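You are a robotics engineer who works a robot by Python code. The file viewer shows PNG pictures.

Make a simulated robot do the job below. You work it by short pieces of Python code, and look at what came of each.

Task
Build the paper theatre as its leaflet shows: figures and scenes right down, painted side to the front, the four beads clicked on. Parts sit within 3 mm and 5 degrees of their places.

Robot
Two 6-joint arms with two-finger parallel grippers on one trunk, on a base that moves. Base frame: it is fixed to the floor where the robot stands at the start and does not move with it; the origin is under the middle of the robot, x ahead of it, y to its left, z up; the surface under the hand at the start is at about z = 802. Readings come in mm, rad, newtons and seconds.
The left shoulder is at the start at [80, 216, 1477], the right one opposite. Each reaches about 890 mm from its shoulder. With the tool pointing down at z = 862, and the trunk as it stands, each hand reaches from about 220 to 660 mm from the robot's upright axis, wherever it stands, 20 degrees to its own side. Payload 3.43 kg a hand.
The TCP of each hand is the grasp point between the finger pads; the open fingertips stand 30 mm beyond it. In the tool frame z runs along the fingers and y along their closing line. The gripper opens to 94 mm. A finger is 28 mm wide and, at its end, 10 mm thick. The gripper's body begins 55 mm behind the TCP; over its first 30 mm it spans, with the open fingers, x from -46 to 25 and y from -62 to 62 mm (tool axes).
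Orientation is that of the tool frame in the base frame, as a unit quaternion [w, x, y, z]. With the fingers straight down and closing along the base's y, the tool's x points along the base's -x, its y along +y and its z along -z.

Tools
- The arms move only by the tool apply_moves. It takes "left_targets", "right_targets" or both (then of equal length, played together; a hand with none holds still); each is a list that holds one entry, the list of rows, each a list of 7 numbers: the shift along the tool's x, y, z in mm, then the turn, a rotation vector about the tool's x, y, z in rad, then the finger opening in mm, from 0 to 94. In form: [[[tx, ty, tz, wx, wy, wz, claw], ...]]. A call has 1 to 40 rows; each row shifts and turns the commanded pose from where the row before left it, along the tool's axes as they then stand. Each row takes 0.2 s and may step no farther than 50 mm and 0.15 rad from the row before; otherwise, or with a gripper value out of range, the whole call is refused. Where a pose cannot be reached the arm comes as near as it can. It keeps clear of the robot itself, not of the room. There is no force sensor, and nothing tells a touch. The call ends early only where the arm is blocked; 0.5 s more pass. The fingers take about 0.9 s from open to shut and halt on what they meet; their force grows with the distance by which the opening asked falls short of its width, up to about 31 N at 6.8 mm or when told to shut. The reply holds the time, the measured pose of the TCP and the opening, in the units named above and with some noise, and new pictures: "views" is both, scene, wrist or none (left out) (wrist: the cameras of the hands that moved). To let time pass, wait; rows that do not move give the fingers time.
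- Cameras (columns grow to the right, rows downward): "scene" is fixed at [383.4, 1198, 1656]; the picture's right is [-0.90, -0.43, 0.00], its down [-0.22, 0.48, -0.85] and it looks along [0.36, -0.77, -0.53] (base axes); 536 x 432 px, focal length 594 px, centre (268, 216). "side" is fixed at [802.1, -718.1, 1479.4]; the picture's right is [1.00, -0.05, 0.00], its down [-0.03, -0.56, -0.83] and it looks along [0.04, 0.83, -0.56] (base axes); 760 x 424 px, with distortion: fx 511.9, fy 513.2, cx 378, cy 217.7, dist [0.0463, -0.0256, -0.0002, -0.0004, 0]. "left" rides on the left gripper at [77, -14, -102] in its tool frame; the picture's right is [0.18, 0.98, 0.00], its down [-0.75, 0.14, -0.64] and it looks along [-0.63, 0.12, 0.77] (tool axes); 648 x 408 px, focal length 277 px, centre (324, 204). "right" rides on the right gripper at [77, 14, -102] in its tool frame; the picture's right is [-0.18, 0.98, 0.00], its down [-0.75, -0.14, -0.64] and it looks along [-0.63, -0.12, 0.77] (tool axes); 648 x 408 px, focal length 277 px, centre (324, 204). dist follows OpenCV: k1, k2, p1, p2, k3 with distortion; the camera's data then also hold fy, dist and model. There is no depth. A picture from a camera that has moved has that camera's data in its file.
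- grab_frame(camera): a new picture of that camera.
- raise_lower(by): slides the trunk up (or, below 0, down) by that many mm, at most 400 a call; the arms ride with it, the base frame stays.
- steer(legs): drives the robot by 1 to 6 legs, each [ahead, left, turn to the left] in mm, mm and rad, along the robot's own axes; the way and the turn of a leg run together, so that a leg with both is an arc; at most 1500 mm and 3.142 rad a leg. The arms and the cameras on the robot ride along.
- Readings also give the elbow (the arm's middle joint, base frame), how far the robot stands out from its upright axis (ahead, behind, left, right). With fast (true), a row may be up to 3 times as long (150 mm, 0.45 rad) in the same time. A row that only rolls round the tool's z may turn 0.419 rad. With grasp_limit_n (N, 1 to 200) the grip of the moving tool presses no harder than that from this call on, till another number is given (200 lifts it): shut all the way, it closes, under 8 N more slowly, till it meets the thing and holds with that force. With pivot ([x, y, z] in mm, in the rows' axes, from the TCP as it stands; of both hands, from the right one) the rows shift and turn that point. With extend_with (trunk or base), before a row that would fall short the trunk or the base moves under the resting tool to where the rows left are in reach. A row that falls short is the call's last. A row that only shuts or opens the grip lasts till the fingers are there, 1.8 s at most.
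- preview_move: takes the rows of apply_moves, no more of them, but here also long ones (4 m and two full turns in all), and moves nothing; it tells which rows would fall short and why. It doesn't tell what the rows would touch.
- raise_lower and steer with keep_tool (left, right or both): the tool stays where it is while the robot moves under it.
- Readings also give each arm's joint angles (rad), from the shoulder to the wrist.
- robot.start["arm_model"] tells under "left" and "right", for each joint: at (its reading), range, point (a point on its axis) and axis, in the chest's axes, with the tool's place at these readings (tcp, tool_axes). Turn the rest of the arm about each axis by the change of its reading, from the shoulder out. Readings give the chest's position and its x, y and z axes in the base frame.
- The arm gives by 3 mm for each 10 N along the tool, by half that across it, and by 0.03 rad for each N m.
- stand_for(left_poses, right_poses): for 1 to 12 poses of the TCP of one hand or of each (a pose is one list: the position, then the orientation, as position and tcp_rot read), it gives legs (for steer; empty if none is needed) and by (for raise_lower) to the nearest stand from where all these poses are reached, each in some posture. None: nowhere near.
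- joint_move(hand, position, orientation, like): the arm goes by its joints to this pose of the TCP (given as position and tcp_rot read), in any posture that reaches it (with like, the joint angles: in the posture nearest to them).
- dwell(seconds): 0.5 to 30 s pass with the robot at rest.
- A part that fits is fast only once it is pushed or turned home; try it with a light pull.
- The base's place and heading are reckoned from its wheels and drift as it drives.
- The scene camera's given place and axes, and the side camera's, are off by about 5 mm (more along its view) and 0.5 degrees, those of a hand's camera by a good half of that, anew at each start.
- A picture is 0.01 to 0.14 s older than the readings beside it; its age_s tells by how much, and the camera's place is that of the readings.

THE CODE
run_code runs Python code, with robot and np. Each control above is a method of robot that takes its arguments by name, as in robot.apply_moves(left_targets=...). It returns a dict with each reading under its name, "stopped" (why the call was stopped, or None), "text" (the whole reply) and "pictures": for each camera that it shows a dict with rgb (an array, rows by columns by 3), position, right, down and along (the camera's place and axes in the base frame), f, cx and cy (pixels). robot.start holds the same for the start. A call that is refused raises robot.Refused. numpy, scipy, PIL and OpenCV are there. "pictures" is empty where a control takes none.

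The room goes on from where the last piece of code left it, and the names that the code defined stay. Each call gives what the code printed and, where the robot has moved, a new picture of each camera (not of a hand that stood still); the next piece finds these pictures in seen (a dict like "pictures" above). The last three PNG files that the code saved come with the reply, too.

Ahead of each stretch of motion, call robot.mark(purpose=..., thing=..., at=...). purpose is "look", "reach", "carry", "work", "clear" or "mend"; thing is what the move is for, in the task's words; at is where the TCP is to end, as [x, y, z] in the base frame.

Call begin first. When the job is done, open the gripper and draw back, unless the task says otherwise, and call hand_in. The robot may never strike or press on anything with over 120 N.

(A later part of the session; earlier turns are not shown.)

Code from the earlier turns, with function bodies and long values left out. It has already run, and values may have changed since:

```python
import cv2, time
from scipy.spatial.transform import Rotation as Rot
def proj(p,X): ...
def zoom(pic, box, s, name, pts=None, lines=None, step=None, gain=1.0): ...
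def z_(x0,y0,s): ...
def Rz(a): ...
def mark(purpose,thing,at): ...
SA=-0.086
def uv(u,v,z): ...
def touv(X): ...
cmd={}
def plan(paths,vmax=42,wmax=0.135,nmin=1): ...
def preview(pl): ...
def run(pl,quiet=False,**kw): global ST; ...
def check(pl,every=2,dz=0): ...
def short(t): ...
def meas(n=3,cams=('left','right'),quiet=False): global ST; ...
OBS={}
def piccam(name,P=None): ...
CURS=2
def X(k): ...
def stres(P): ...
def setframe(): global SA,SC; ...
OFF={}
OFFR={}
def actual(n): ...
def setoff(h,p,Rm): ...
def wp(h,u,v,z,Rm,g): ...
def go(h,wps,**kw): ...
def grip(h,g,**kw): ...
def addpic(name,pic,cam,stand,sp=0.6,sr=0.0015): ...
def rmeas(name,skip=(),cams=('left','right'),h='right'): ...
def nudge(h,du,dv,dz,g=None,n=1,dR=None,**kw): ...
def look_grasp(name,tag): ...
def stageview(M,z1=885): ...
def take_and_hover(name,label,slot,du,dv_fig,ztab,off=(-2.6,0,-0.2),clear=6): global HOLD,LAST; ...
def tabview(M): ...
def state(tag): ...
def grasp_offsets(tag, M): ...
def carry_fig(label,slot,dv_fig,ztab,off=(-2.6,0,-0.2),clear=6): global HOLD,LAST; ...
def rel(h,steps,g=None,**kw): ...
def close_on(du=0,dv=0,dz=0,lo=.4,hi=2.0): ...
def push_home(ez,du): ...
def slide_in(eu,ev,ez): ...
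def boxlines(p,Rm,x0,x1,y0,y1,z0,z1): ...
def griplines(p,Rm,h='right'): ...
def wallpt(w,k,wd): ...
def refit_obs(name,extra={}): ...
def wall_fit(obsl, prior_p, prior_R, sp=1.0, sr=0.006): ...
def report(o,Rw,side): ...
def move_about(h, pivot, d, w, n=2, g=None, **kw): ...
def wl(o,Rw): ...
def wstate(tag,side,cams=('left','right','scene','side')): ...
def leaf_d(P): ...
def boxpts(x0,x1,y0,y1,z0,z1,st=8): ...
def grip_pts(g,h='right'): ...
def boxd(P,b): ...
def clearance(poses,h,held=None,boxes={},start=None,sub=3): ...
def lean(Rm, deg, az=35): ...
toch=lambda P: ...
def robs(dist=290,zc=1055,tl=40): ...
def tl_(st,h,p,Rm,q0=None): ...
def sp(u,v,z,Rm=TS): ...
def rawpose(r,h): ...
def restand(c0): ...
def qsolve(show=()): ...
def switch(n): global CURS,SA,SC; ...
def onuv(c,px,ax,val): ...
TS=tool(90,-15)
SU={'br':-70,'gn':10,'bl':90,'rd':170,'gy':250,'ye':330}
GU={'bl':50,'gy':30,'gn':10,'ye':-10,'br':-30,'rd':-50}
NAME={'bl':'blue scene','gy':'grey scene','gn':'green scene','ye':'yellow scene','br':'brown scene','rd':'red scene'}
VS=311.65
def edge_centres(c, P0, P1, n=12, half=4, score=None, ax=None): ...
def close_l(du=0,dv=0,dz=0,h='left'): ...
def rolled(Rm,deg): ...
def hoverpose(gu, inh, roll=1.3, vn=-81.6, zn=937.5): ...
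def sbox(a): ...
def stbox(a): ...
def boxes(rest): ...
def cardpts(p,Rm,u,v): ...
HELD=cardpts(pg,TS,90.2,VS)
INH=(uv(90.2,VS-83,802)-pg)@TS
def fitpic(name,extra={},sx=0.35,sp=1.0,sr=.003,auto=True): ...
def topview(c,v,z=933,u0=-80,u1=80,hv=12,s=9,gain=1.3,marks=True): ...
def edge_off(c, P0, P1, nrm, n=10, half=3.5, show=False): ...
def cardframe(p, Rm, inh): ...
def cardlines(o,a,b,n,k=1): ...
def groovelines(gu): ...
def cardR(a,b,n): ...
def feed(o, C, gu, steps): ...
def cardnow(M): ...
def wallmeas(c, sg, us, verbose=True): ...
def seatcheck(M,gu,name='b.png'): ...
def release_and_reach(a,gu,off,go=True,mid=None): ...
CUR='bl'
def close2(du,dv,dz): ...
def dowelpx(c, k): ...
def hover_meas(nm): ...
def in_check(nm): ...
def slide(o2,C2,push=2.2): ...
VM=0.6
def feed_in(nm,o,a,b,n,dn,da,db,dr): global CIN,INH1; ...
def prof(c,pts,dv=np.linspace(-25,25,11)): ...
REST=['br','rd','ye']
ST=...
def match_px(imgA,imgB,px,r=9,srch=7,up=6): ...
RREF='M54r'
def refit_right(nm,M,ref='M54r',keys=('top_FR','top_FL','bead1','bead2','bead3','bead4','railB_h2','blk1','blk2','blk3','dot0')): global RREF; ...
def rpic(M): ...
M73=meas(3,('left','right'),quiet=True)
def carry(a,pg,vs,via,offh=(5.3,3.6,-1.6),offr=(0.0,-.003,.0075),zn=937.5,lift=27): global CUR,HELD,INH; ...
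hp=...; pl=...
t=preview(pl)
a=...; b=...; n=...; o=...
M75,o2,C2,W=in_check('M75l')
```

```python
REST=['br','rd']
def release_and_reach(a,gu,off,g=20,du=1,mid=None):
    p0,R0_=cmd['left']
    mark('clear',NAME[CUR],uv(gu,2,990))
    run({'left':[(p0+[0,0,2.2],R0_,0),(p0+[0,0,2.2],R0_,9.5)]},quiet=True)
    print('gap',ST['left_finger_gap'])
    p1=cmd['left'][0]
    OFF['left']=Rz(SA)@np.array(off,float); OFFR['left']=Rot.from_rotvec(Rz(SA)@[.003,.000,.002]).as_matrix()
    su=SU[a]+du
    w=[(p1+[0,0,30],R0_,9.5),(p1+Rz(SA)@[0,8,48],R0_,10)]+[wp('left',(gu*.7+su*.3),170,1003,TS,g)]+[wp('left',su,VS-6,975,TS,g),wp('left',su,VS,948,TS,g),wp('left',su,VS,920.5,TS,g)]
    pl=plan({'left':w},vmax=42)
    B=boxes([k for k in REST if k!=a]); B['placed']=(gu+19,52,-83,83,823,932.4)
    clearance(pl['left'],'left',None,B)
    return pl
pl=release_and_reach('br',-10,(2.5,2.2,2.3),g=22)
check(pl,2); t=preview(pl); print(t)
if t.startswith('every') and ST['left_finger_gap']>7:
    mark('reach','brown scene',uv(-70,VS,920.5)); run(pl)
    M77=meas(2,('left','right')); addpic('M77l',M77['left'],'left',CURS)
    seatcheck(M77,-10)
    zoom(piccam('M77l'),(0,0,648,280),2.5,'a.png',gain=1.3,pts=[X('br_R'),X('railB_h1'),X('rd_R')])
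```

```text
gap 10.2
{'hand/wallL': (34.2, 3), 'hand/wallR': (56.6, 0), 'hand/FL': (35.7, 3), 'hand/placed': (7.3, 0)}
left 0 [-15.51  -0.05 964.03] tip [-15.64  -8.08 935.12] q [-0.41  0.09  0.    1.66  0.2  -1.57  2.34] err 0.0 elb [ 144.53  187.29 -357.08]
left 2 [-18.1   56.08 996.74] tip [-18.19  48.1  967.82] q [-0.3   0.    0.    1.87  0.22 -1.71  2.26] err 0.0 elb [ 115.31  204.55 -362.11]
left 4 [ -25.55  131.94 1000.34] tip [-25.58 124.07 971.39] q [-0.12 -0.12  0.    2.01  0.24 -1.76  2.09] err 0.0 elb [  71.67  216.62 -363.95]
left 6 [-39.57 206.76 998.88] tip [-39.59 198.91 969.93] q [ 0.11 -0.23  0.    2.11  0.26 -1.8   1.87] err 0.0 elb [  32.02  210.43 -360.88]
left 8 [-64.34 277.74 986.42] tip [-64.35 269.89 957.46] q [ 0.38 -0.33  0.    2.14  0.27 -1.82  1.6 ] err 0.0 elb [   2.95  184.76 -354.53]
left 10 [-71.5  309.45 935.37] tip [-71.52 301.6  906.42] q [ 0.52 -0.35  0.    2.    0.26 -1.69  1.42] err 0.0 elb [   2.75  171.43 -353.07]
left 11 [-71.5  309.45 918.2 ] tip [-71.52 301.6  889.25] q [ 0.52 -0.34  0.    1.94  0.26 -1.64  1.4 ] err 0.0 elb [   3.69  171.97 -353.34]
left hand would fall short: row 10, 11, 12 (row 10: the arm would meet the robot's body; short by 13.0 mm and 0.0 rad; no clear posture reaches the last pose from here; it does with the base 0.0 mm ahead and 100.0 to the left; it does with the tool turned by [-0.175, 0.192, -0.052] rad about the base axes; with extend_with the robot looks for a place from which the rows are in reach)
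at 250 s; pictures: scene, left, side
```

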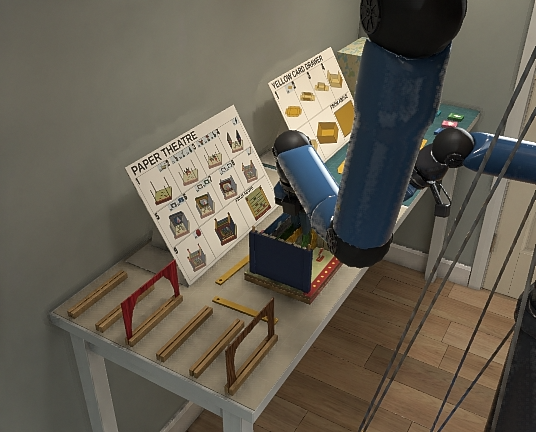

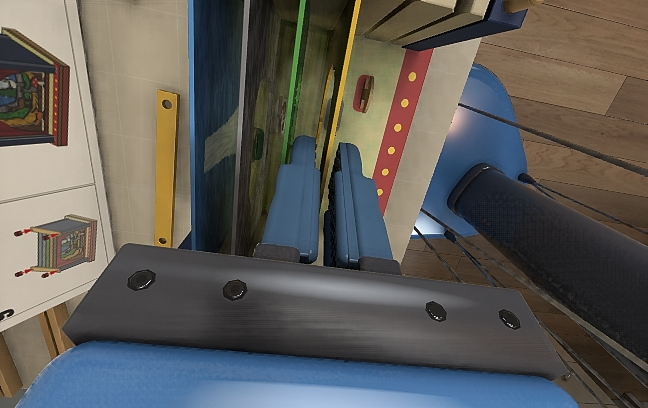

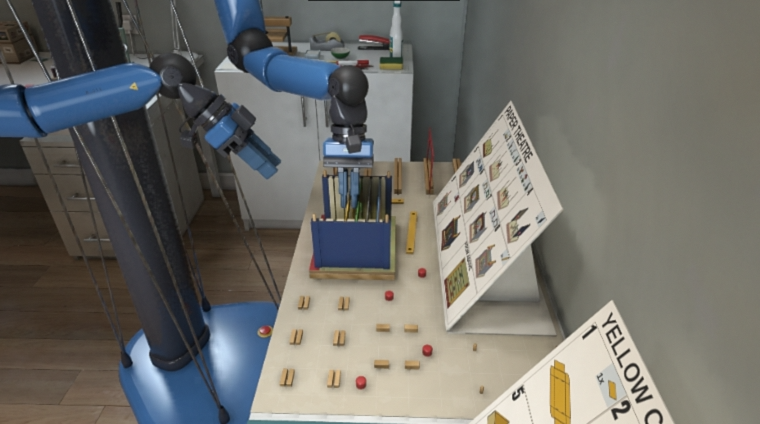

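```python
p1,R0_=cmd['left']
def brplan(vg,g=22,su=-69):
    w=[(p1+[0,0,30],R0_,9.5),(p1+Rz(SA)@[0,8,48],R0_,10),wp('left',-28,160,1003,TS,g),wp('left',su,vg-6,975,TS,g),wp('left',su,vg,948,TS,g),wp('left',su,vg,920.5,TS,g)]
    return plan({'left':w},vmax=42)
for vg,su in [(295,-69),(290,-73),(283,-73),(276,-73),(270,-73)]:
    print(vg,su,short(preview(brplan(vg,22,su))))
```

```text
295 -69 ok
290 -73 ok
283 -73 ok
276 -73 ok
270 -73 ok
at 250 s; pictures: scene, side
```

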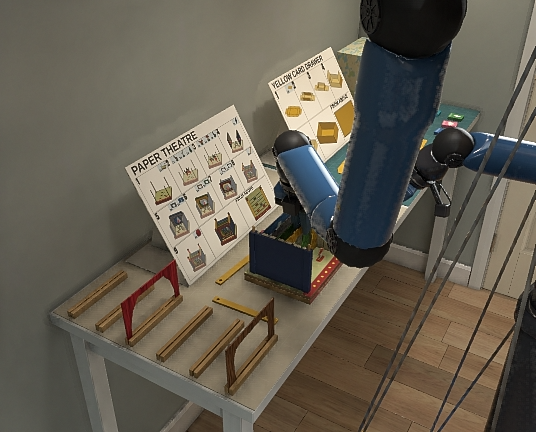

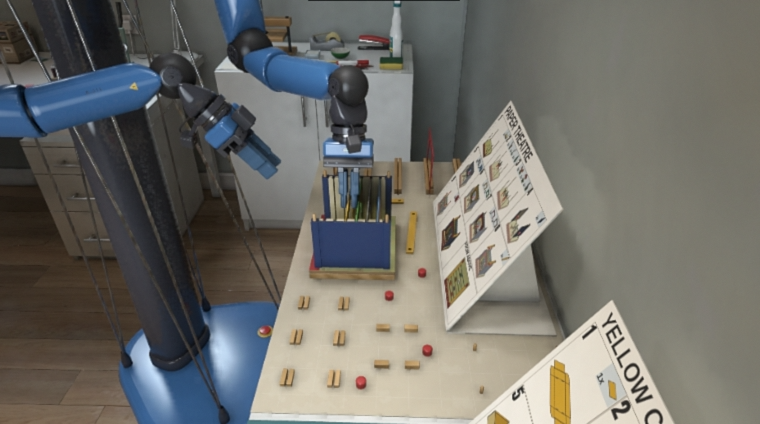

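```python
pl=brplan(288)
B=boxes(['rd']); B['placed']=(9,52,-83,83,823,932.4); clearance(pl['left'],'left',None,B)
mark('reach','brown scene',uv(-70,288,920.5)); run(pl)
M77=meas(2,('left','right')); addpic('M77l',M77['left'],'left',CURS)
seatcheck(M77,-10)
zoom(piccam('M77l'),(0,0,648,280),2.5,'a.png',gain=1.3,pts=[X('br_R'),X('railB_h1'),X('rd_R')])
```

```text
{'hand/wallL': (34.7, 3), 'hand/wallR': (56.6, 0), 'hand/FL': (35.3, 3), 'hand/placed': (7.3, 0)}
left t 252.3 uvz [-69.4  290.77 922.3 ] meas-cmd [2.1  4.97 4.1 ] mrad [2. 1. 2.] gap 22.2 q [ 0.43 -0.35  0.    1.96  0.26 -1.63  1.49] chest 1498.4
left uvz [-69.11 289.53 922.06] meas-cmd [2.39 3.73 3.86] mrad [ 5.6 -2.   2.8] sd [0.11 1.2  0.24] gap 22.2 chest 1497.2
right uvz [-167.17  -21.33 1027.01] meas-cmd [ 0.3   2.82 -0.66] mrad [ 1.4 -2.1 -4.2] sd [0.3  0.55 0.17] gap 24.4 chest 1497.2
top z right [934.6  934.62 934.62 934.66] left [934.64 934.58]
at 253 s; pictures: scene, left, side, b.png, a.png
```

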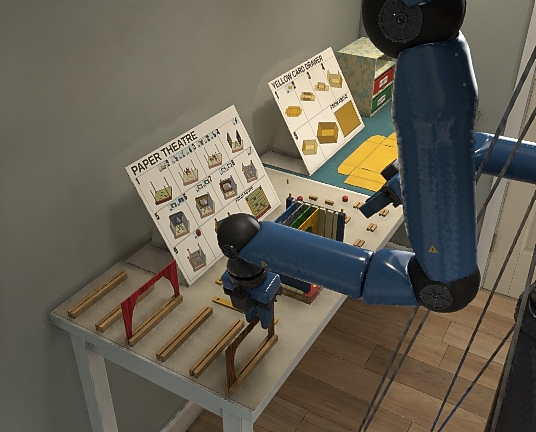

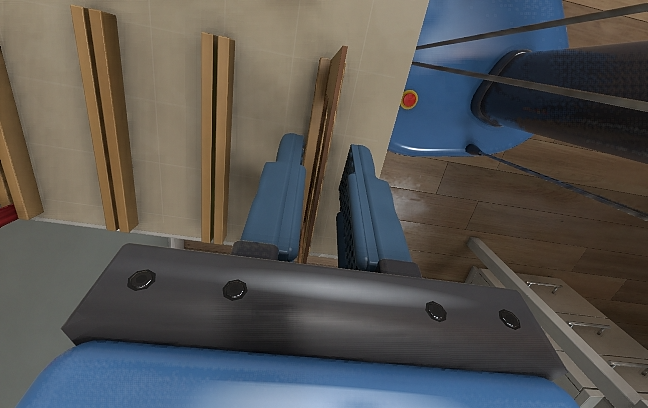

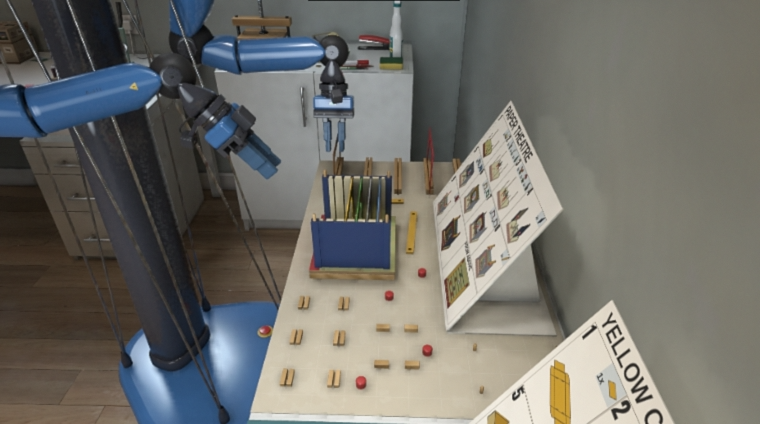

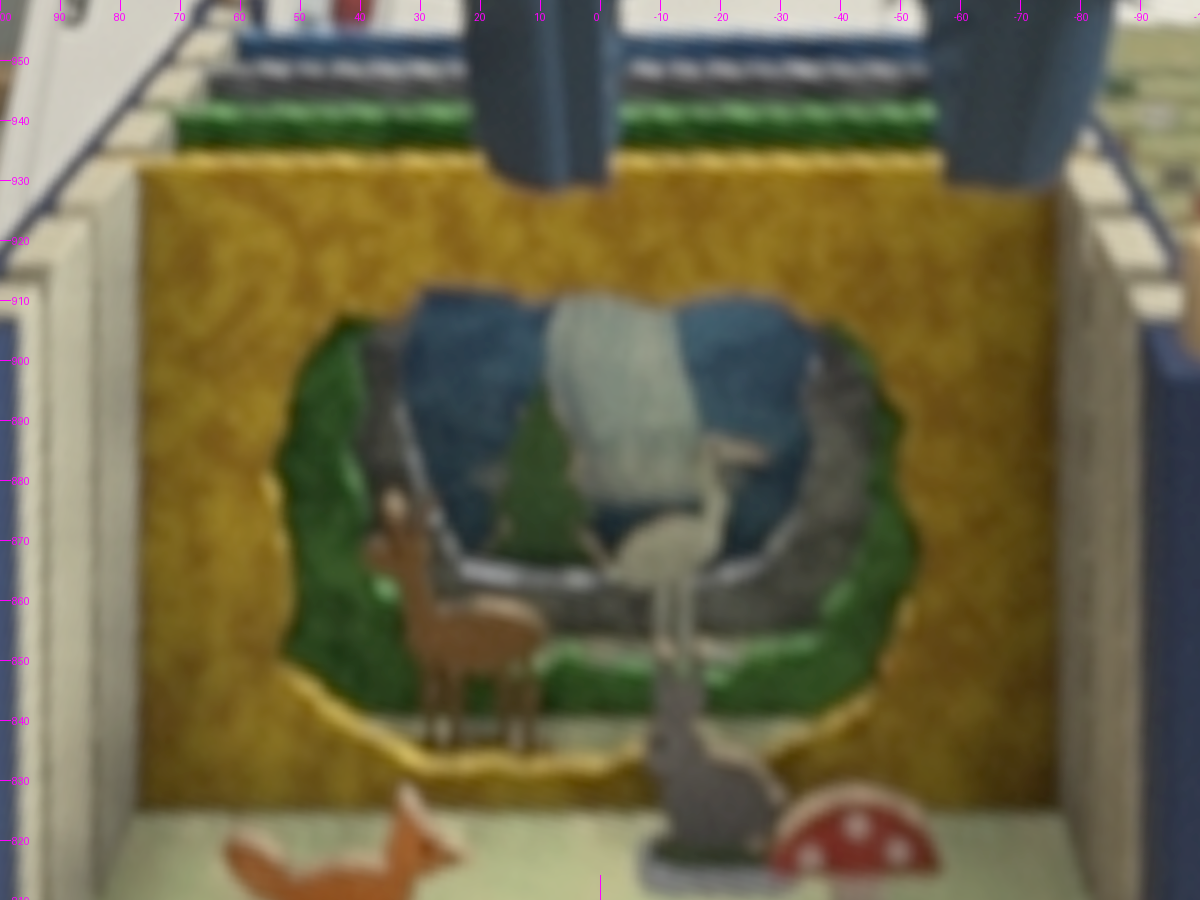

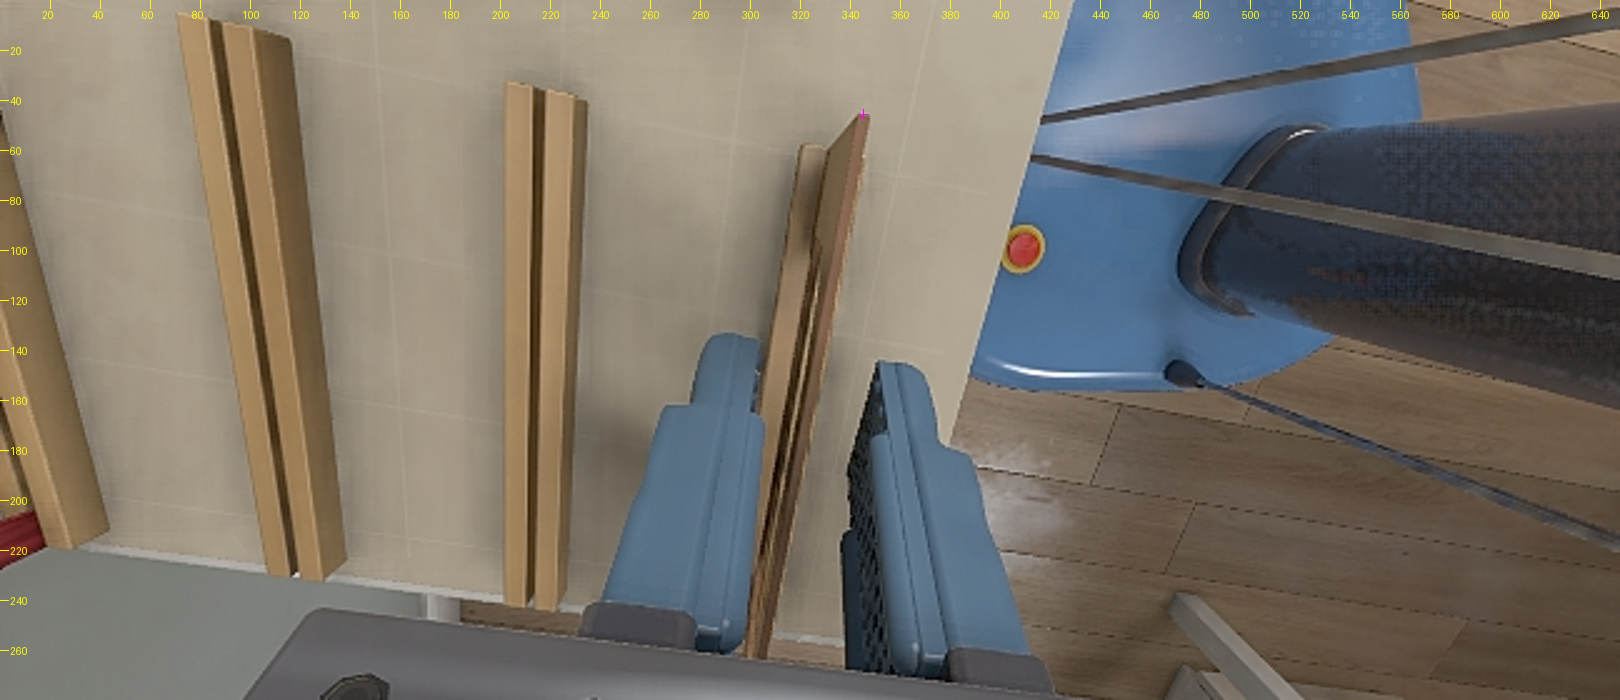

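```python
ok=close2(-0.6,0,-1.4)
M78=meas(2,('left',)); addpic('M78l',M78['left'],'left',CURS)
zoom(piccam('M78l'),(310,20,380,80),12,'a.png',gain=1.3,pts=[uv(-70,228.55,911)])
zoom(M78['left'],(240,20,420,200),5,'b.png',gain=1.3)
```

```text
left t 254.2 uvz [-69.61 288.15 919.3 ] meas-cmd [2.49 2.35 2.5 ] mrad [4. 2. 1.] gap 1.5 q [ 0.43 -0.35  0.    1.95  0.26 -1.62  1.49] chest 1498.4
left uvz [-68.83 288.42 919.84] meas-cmd [3.27 2.62 3.04] mrad [5.2 2.5 0.4] sd [0.65 0.22 0.54] gap 1.5 chest 1498.4
right uvz [-167.74  -20.81 1026.9 ] meas-cmd [-0.27  3.34 -0.78] mrad [ 1.1 -2.3 -4.4] sd [0. 0. 0.] gap 24.4 chest 1498.4
at 255 s; pictures: scene, left, side, a.png, b.png
```

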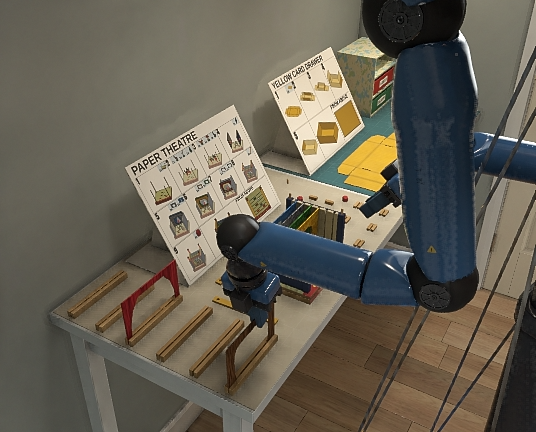

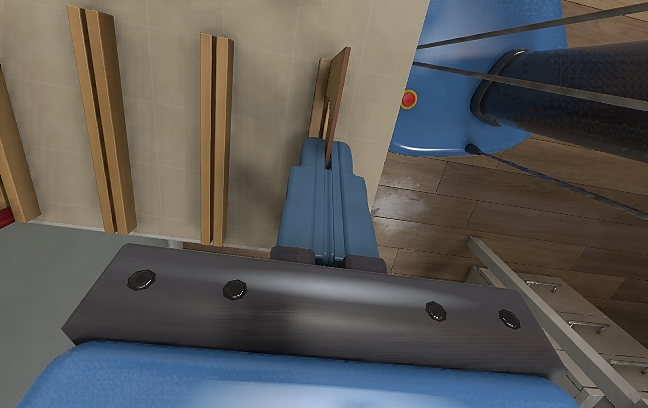

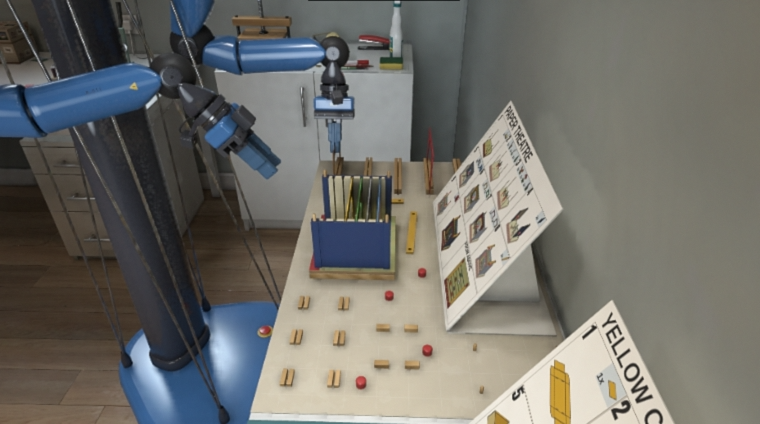

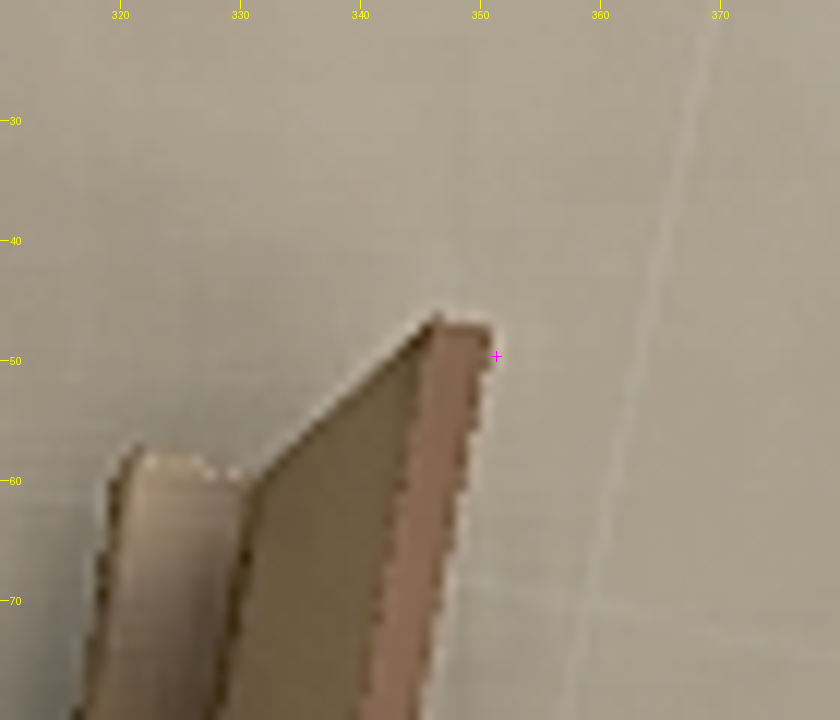

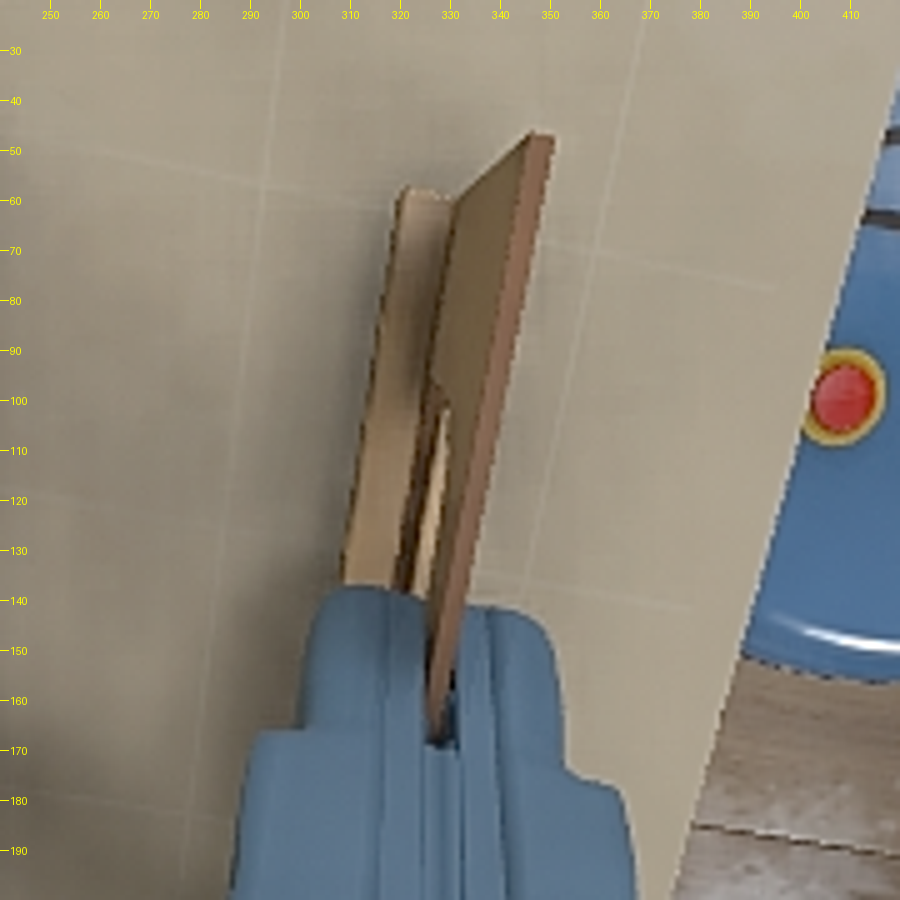

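```python
c=piccam('M78l'); q=onuv(c,z_(310,20,12)(462,320),2,911); pa=touv(actual('M78l')[0]); print(q,pa)
pg=uv(pa[0],pa[1],pa[2]); vs=q[1]+83
pl,hp=carry('br',pg,vs,[(-62,268,1005,lean(TS,2,0),0)],offh=(4.6,3.0,2.5),offr=(.001,-.002,.002))
check(pl,2); t=preview(pl); print(t)
if t.startswith('every'):
    mark('carry','brown scene',hp); run(pl)
    M79,(o,a,b,n),W=hover_meas('M79l')
```

```text
[-68.68 227.74 911.  ] [-68.83 288.42 919.84]
{'held/wallL': (7.8, 12), 'held/wallR': (4.4, 12), 'held/FL': (33.9, 11), 'held/FR': (33.6, 12)}
left 0 [-72.1  285.8  937.76] tip [-72.12 277.95 908.81] q [ 0.42 -0.36  0.    2.01  0.27 -1.67  1.51] err 0.0 elb [  -5.47  177.51 -351.9 ]
left 2 [ -66.51  264.7  1003.02] tip [-65.56 256.91 974.07] q [ 0.33 -0.35  0.    2.21  0.27 -1.81  1.65] err 0.0 elb [  -5.9   186.72 -352.67]
left 4 [ -41.74  223.13 1052.61] tip [ -39.93  215.33 1023.7 ] q [ 0.16 -0.24  0.    2.29  0.26 -1.92  1.85] err 0.0 elb [  28.49  207.47 -360.34]
left 6 [ -36.67  156.16 1064.98] tip [ -35.07  148.61 1035.99] q [-0.08 -0.15  0.    2.25  0.22 -1.93  2.09] err 0.0 elb [  61.62  217.2  -363.59]
left 8 [ -36.98   86.31 1066.39] tip [ -36.12   79.21 1037.25] q [-0.29 -0.04  0.    2.14  0.19 -1.93  2.28] err 0.0 elb [ 102.62  208.81 -363.24]
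left 10 [ -35.95   16.7  1060.83] tip [ -35.68    9.66 1031.67] q [-0.44  0.09  0.    1.98  0.17 -1.89  2.42] err 0.0 elb [ 141.89  186.59 -357.49]
left 12 [ -34.75  -26.41 1053.99] tip [ -34.82  -33.54 1024.85] q [-0.51  0.17  0.    1.86  0.17 -1.84  2.48] err 0.0 elb [ 164.43  168.64 -350.88]
every row is in reach
left t 258.4 uvz [ -30.41  -23.57 1057.1 ] meas-cmd [4.34 2.84 3.11] mrad [ 6. -6.  4.] gap 1.4 q [-0.5   0.17  0.    1.86  0.16 -1.85  2.48] chest 1498.4
M79l {'dot0': 0.07, 'dot1': 0.04, 'dot2': 0.02, 'dot3': 0.1} 
 actual [ -29.57  -24.65 1056.35] d [ 0.19  0.45 -0.26] [ 0.9  -0.5   0.27]
wall -1 du [0.59 0.66] w [13.2  13.18] outer [-84.93 -85.02] inner [-77.87 -77.93]
model near [-28.8  -82.08 937.09] far [-29.31  83.86 941.64] lean [ -4.93 -27.38 999.61] off [5.18 1.76 2.36]
R far edge [0.62 0.58 0.43 0.37 0.82 0.89 0.86 0.87 0.93 0.88]
R bottom [0.35 0.42 0.71 0.59 0.74] [1.08 1.57 1.02 0.76]
L near edge [ 2.36  1.92  0.32 -0.02  3.42]
L bottom (as u) [-0.    0.11 -0.   -0.04 -0.11 -1.69]
at 260 s; pictures: scene, left, side, a.png, b.png
```

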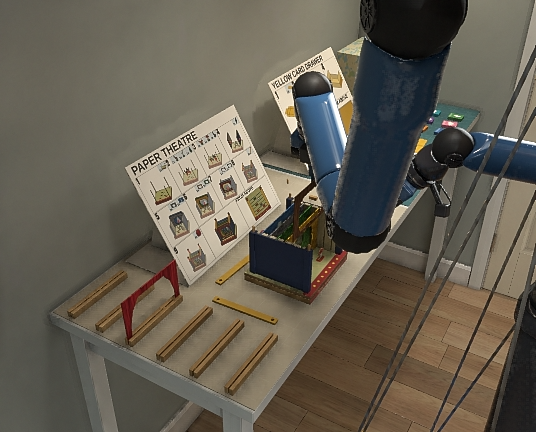

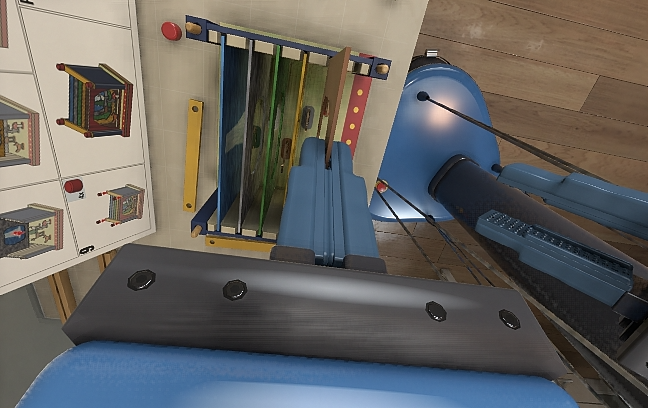

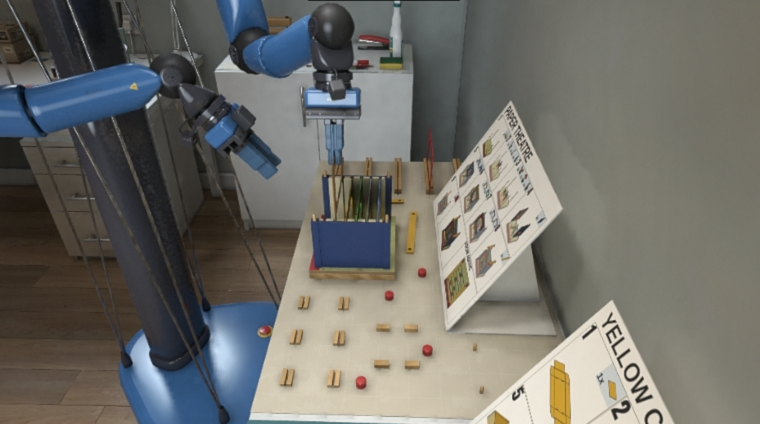

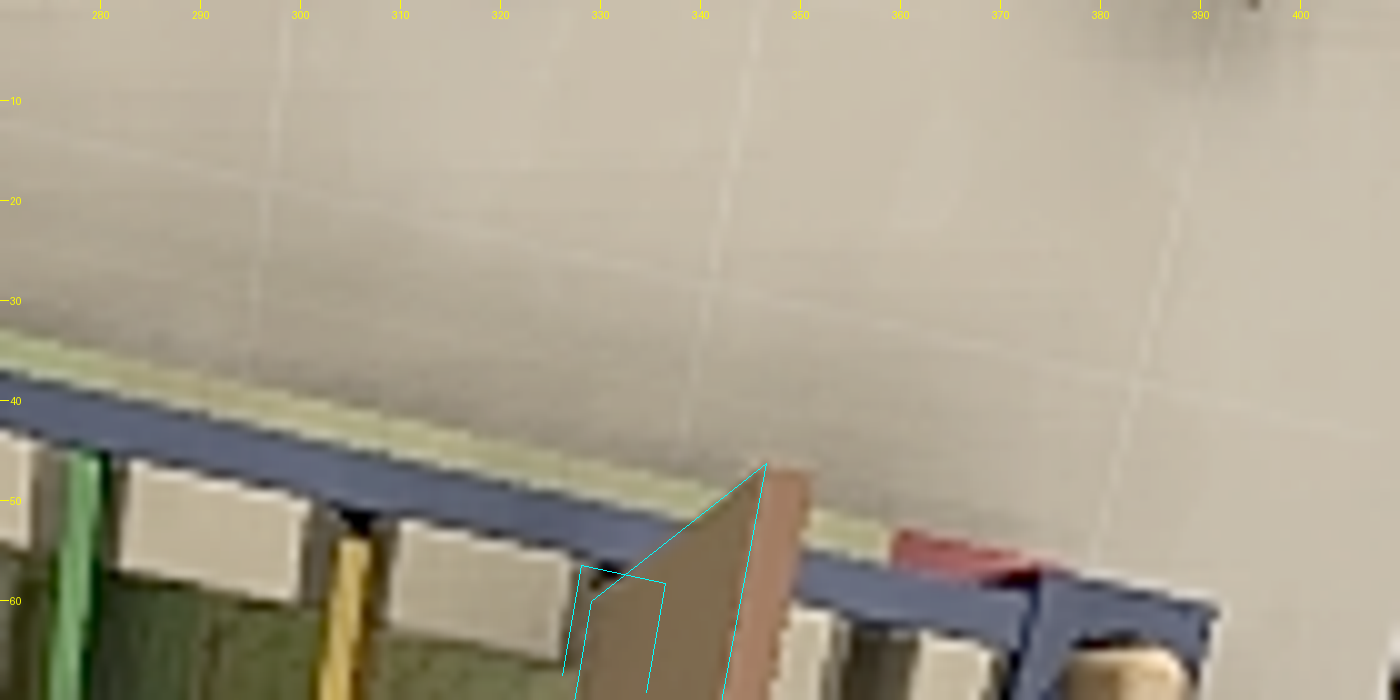

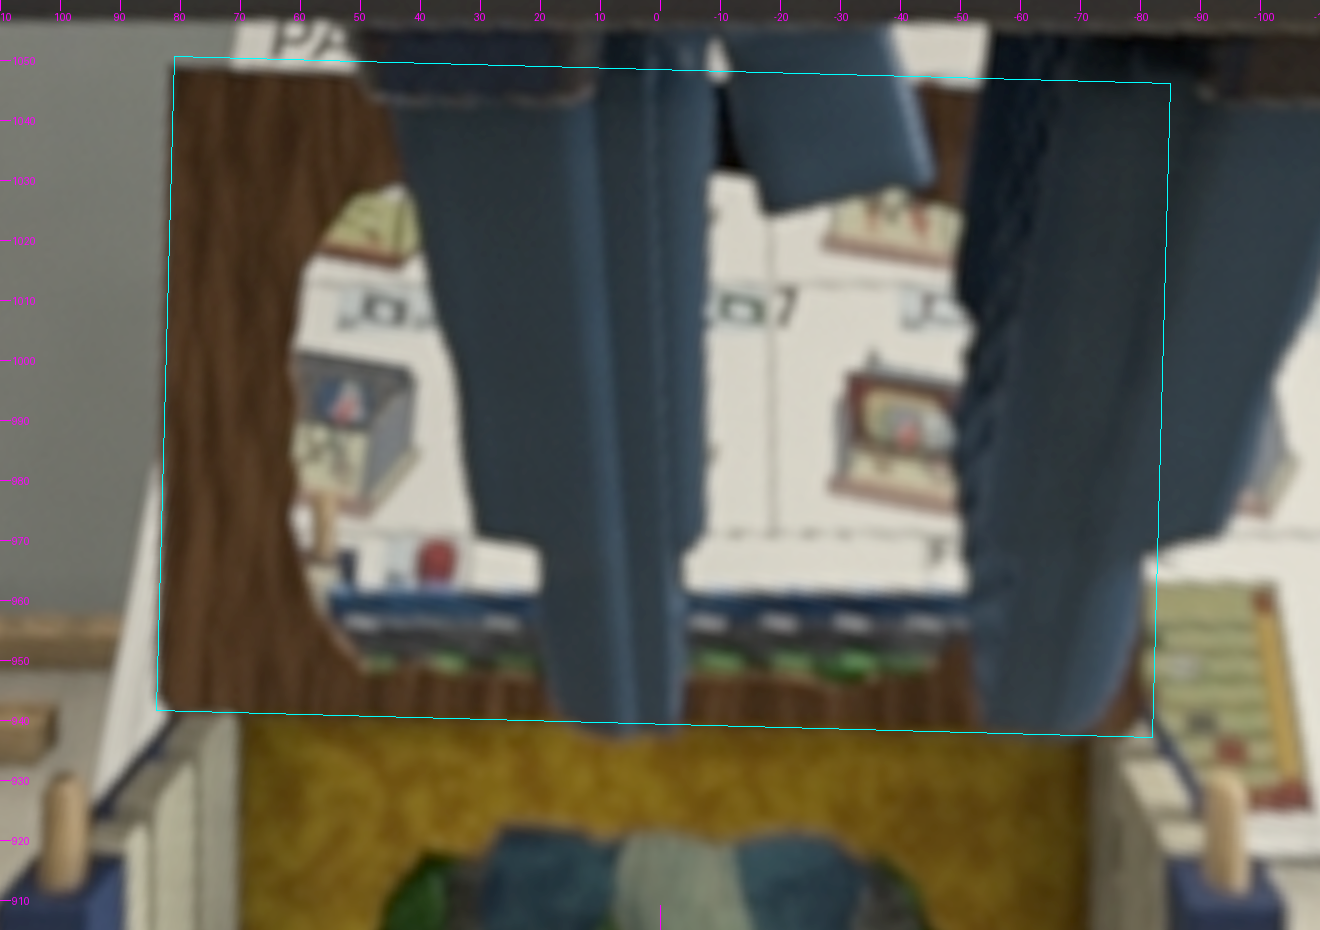

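```python
VM=0.45; V0=VM-83
feed_in('M79l',o,a,b,n,-0.4,0.6,-0.6,-0.003)
M80,o2,C2,W=in_check('M80l')
zoom(piccam('M80l'),(270,25,410,95),8,'a.png',gain=1.4)
```

```text
start near [-29.2  -81.46 936.51] roll 0.02437123299631626 [-0.15 -0.07 -0.68]
left t 261.3 uvz [ -30.45  -22.97 1033.2 ] meas-cmd [4.45 1.66 1.07] mrad [ 5. -1. -1.] gap 1.4 q [-0.48  0.14  0.    1.82  0.18 -1.77  2.44] chest 1498.2
M80l {'dot0': 0.05, 'dot1': 0.07, 'dot2': 0.06} 
 actual [ -28.8   -22.76 1033.47] d [ 0.72  0.61 -0.06] [ 1.23 -1.39  0.29]
wall -1 du [0.26 0.3 ] w [13.1  13.15] outer [-84.78 -84.84] inner [-77.75 -77.79]
near [-29.71 -82.51 915.06] far [-28.86  83.49 915.03] top near [ -29.52  -82.48 1024.06] off [6.1  1.87 1.34]
R far edge [-0.54 -0.45 -0.47 -0.64 -0.47 -0.27 -0.35]
R top [0.26 1.12 3.21] [0.03 0.06]
at 262 s; pictures: scene, left, side, b.png, a.png
```

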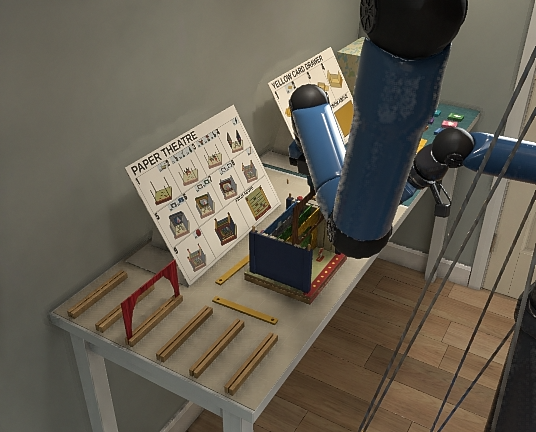

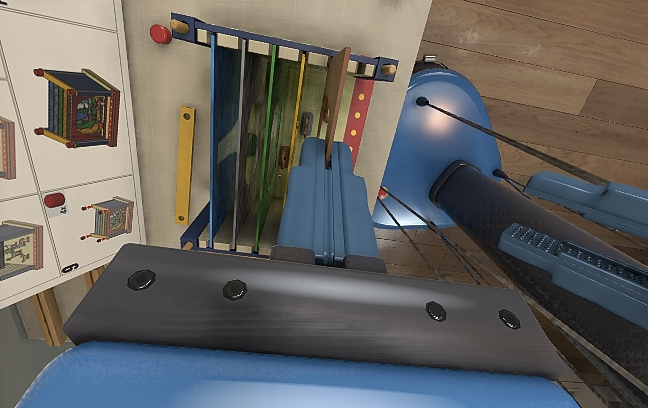

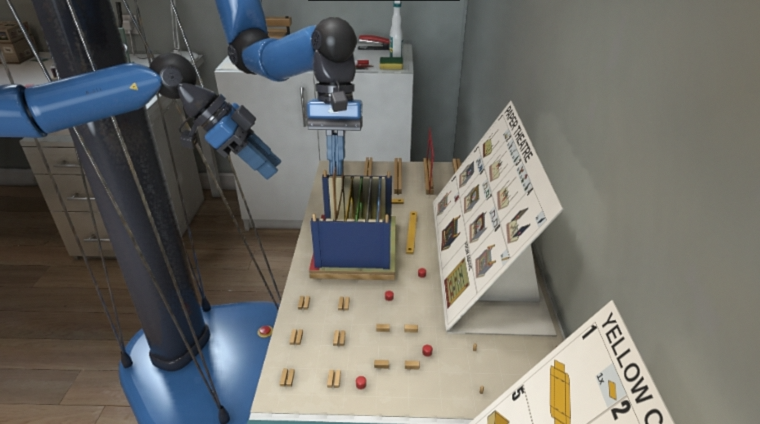

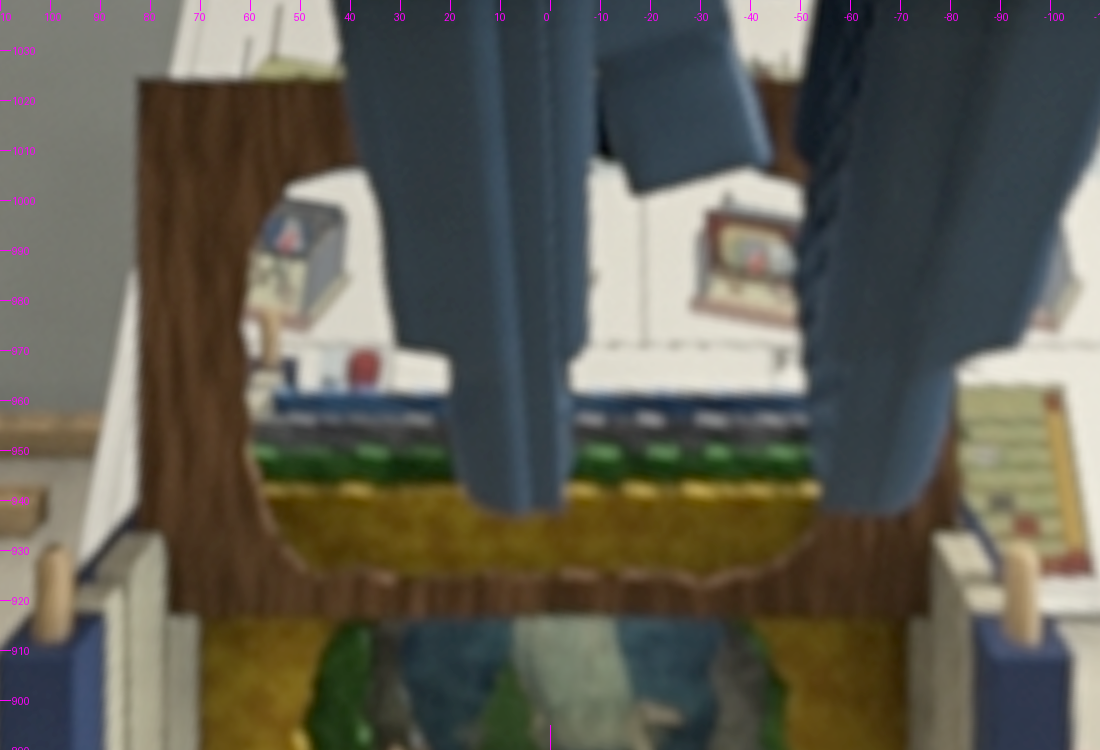

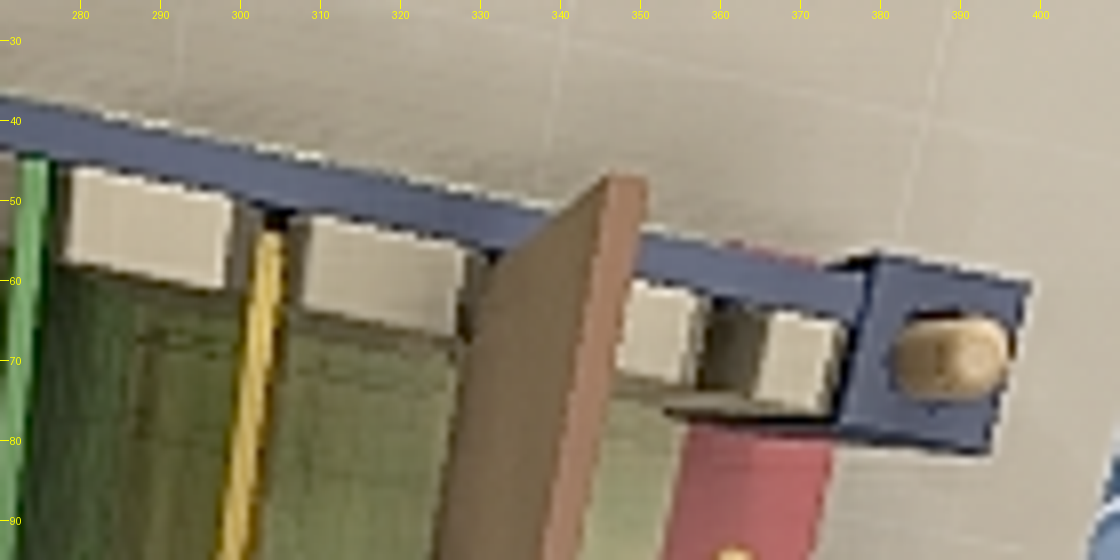

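```python
M81=slide(o2+Rz(SA)@[0.1,-0.2,0.3],C2)
```

```text
left t 263.9 uvz [-30.78 -24.   943.4 ] meas-cmd [5.11 0.53 5.43] mrad [ 2. -1.  3.] gap 1.4 q [-0.49  0.11  0.    1.57  0.18 -1.49  2.41] chest 1498.3
z blocked by 4.491105791557629 chest 1498.2
top z right [931.89 931.94 935.05 935.39] left [933.93 932.67]
at 265 s; pictures: scene, left, side, b.png, a.png
```

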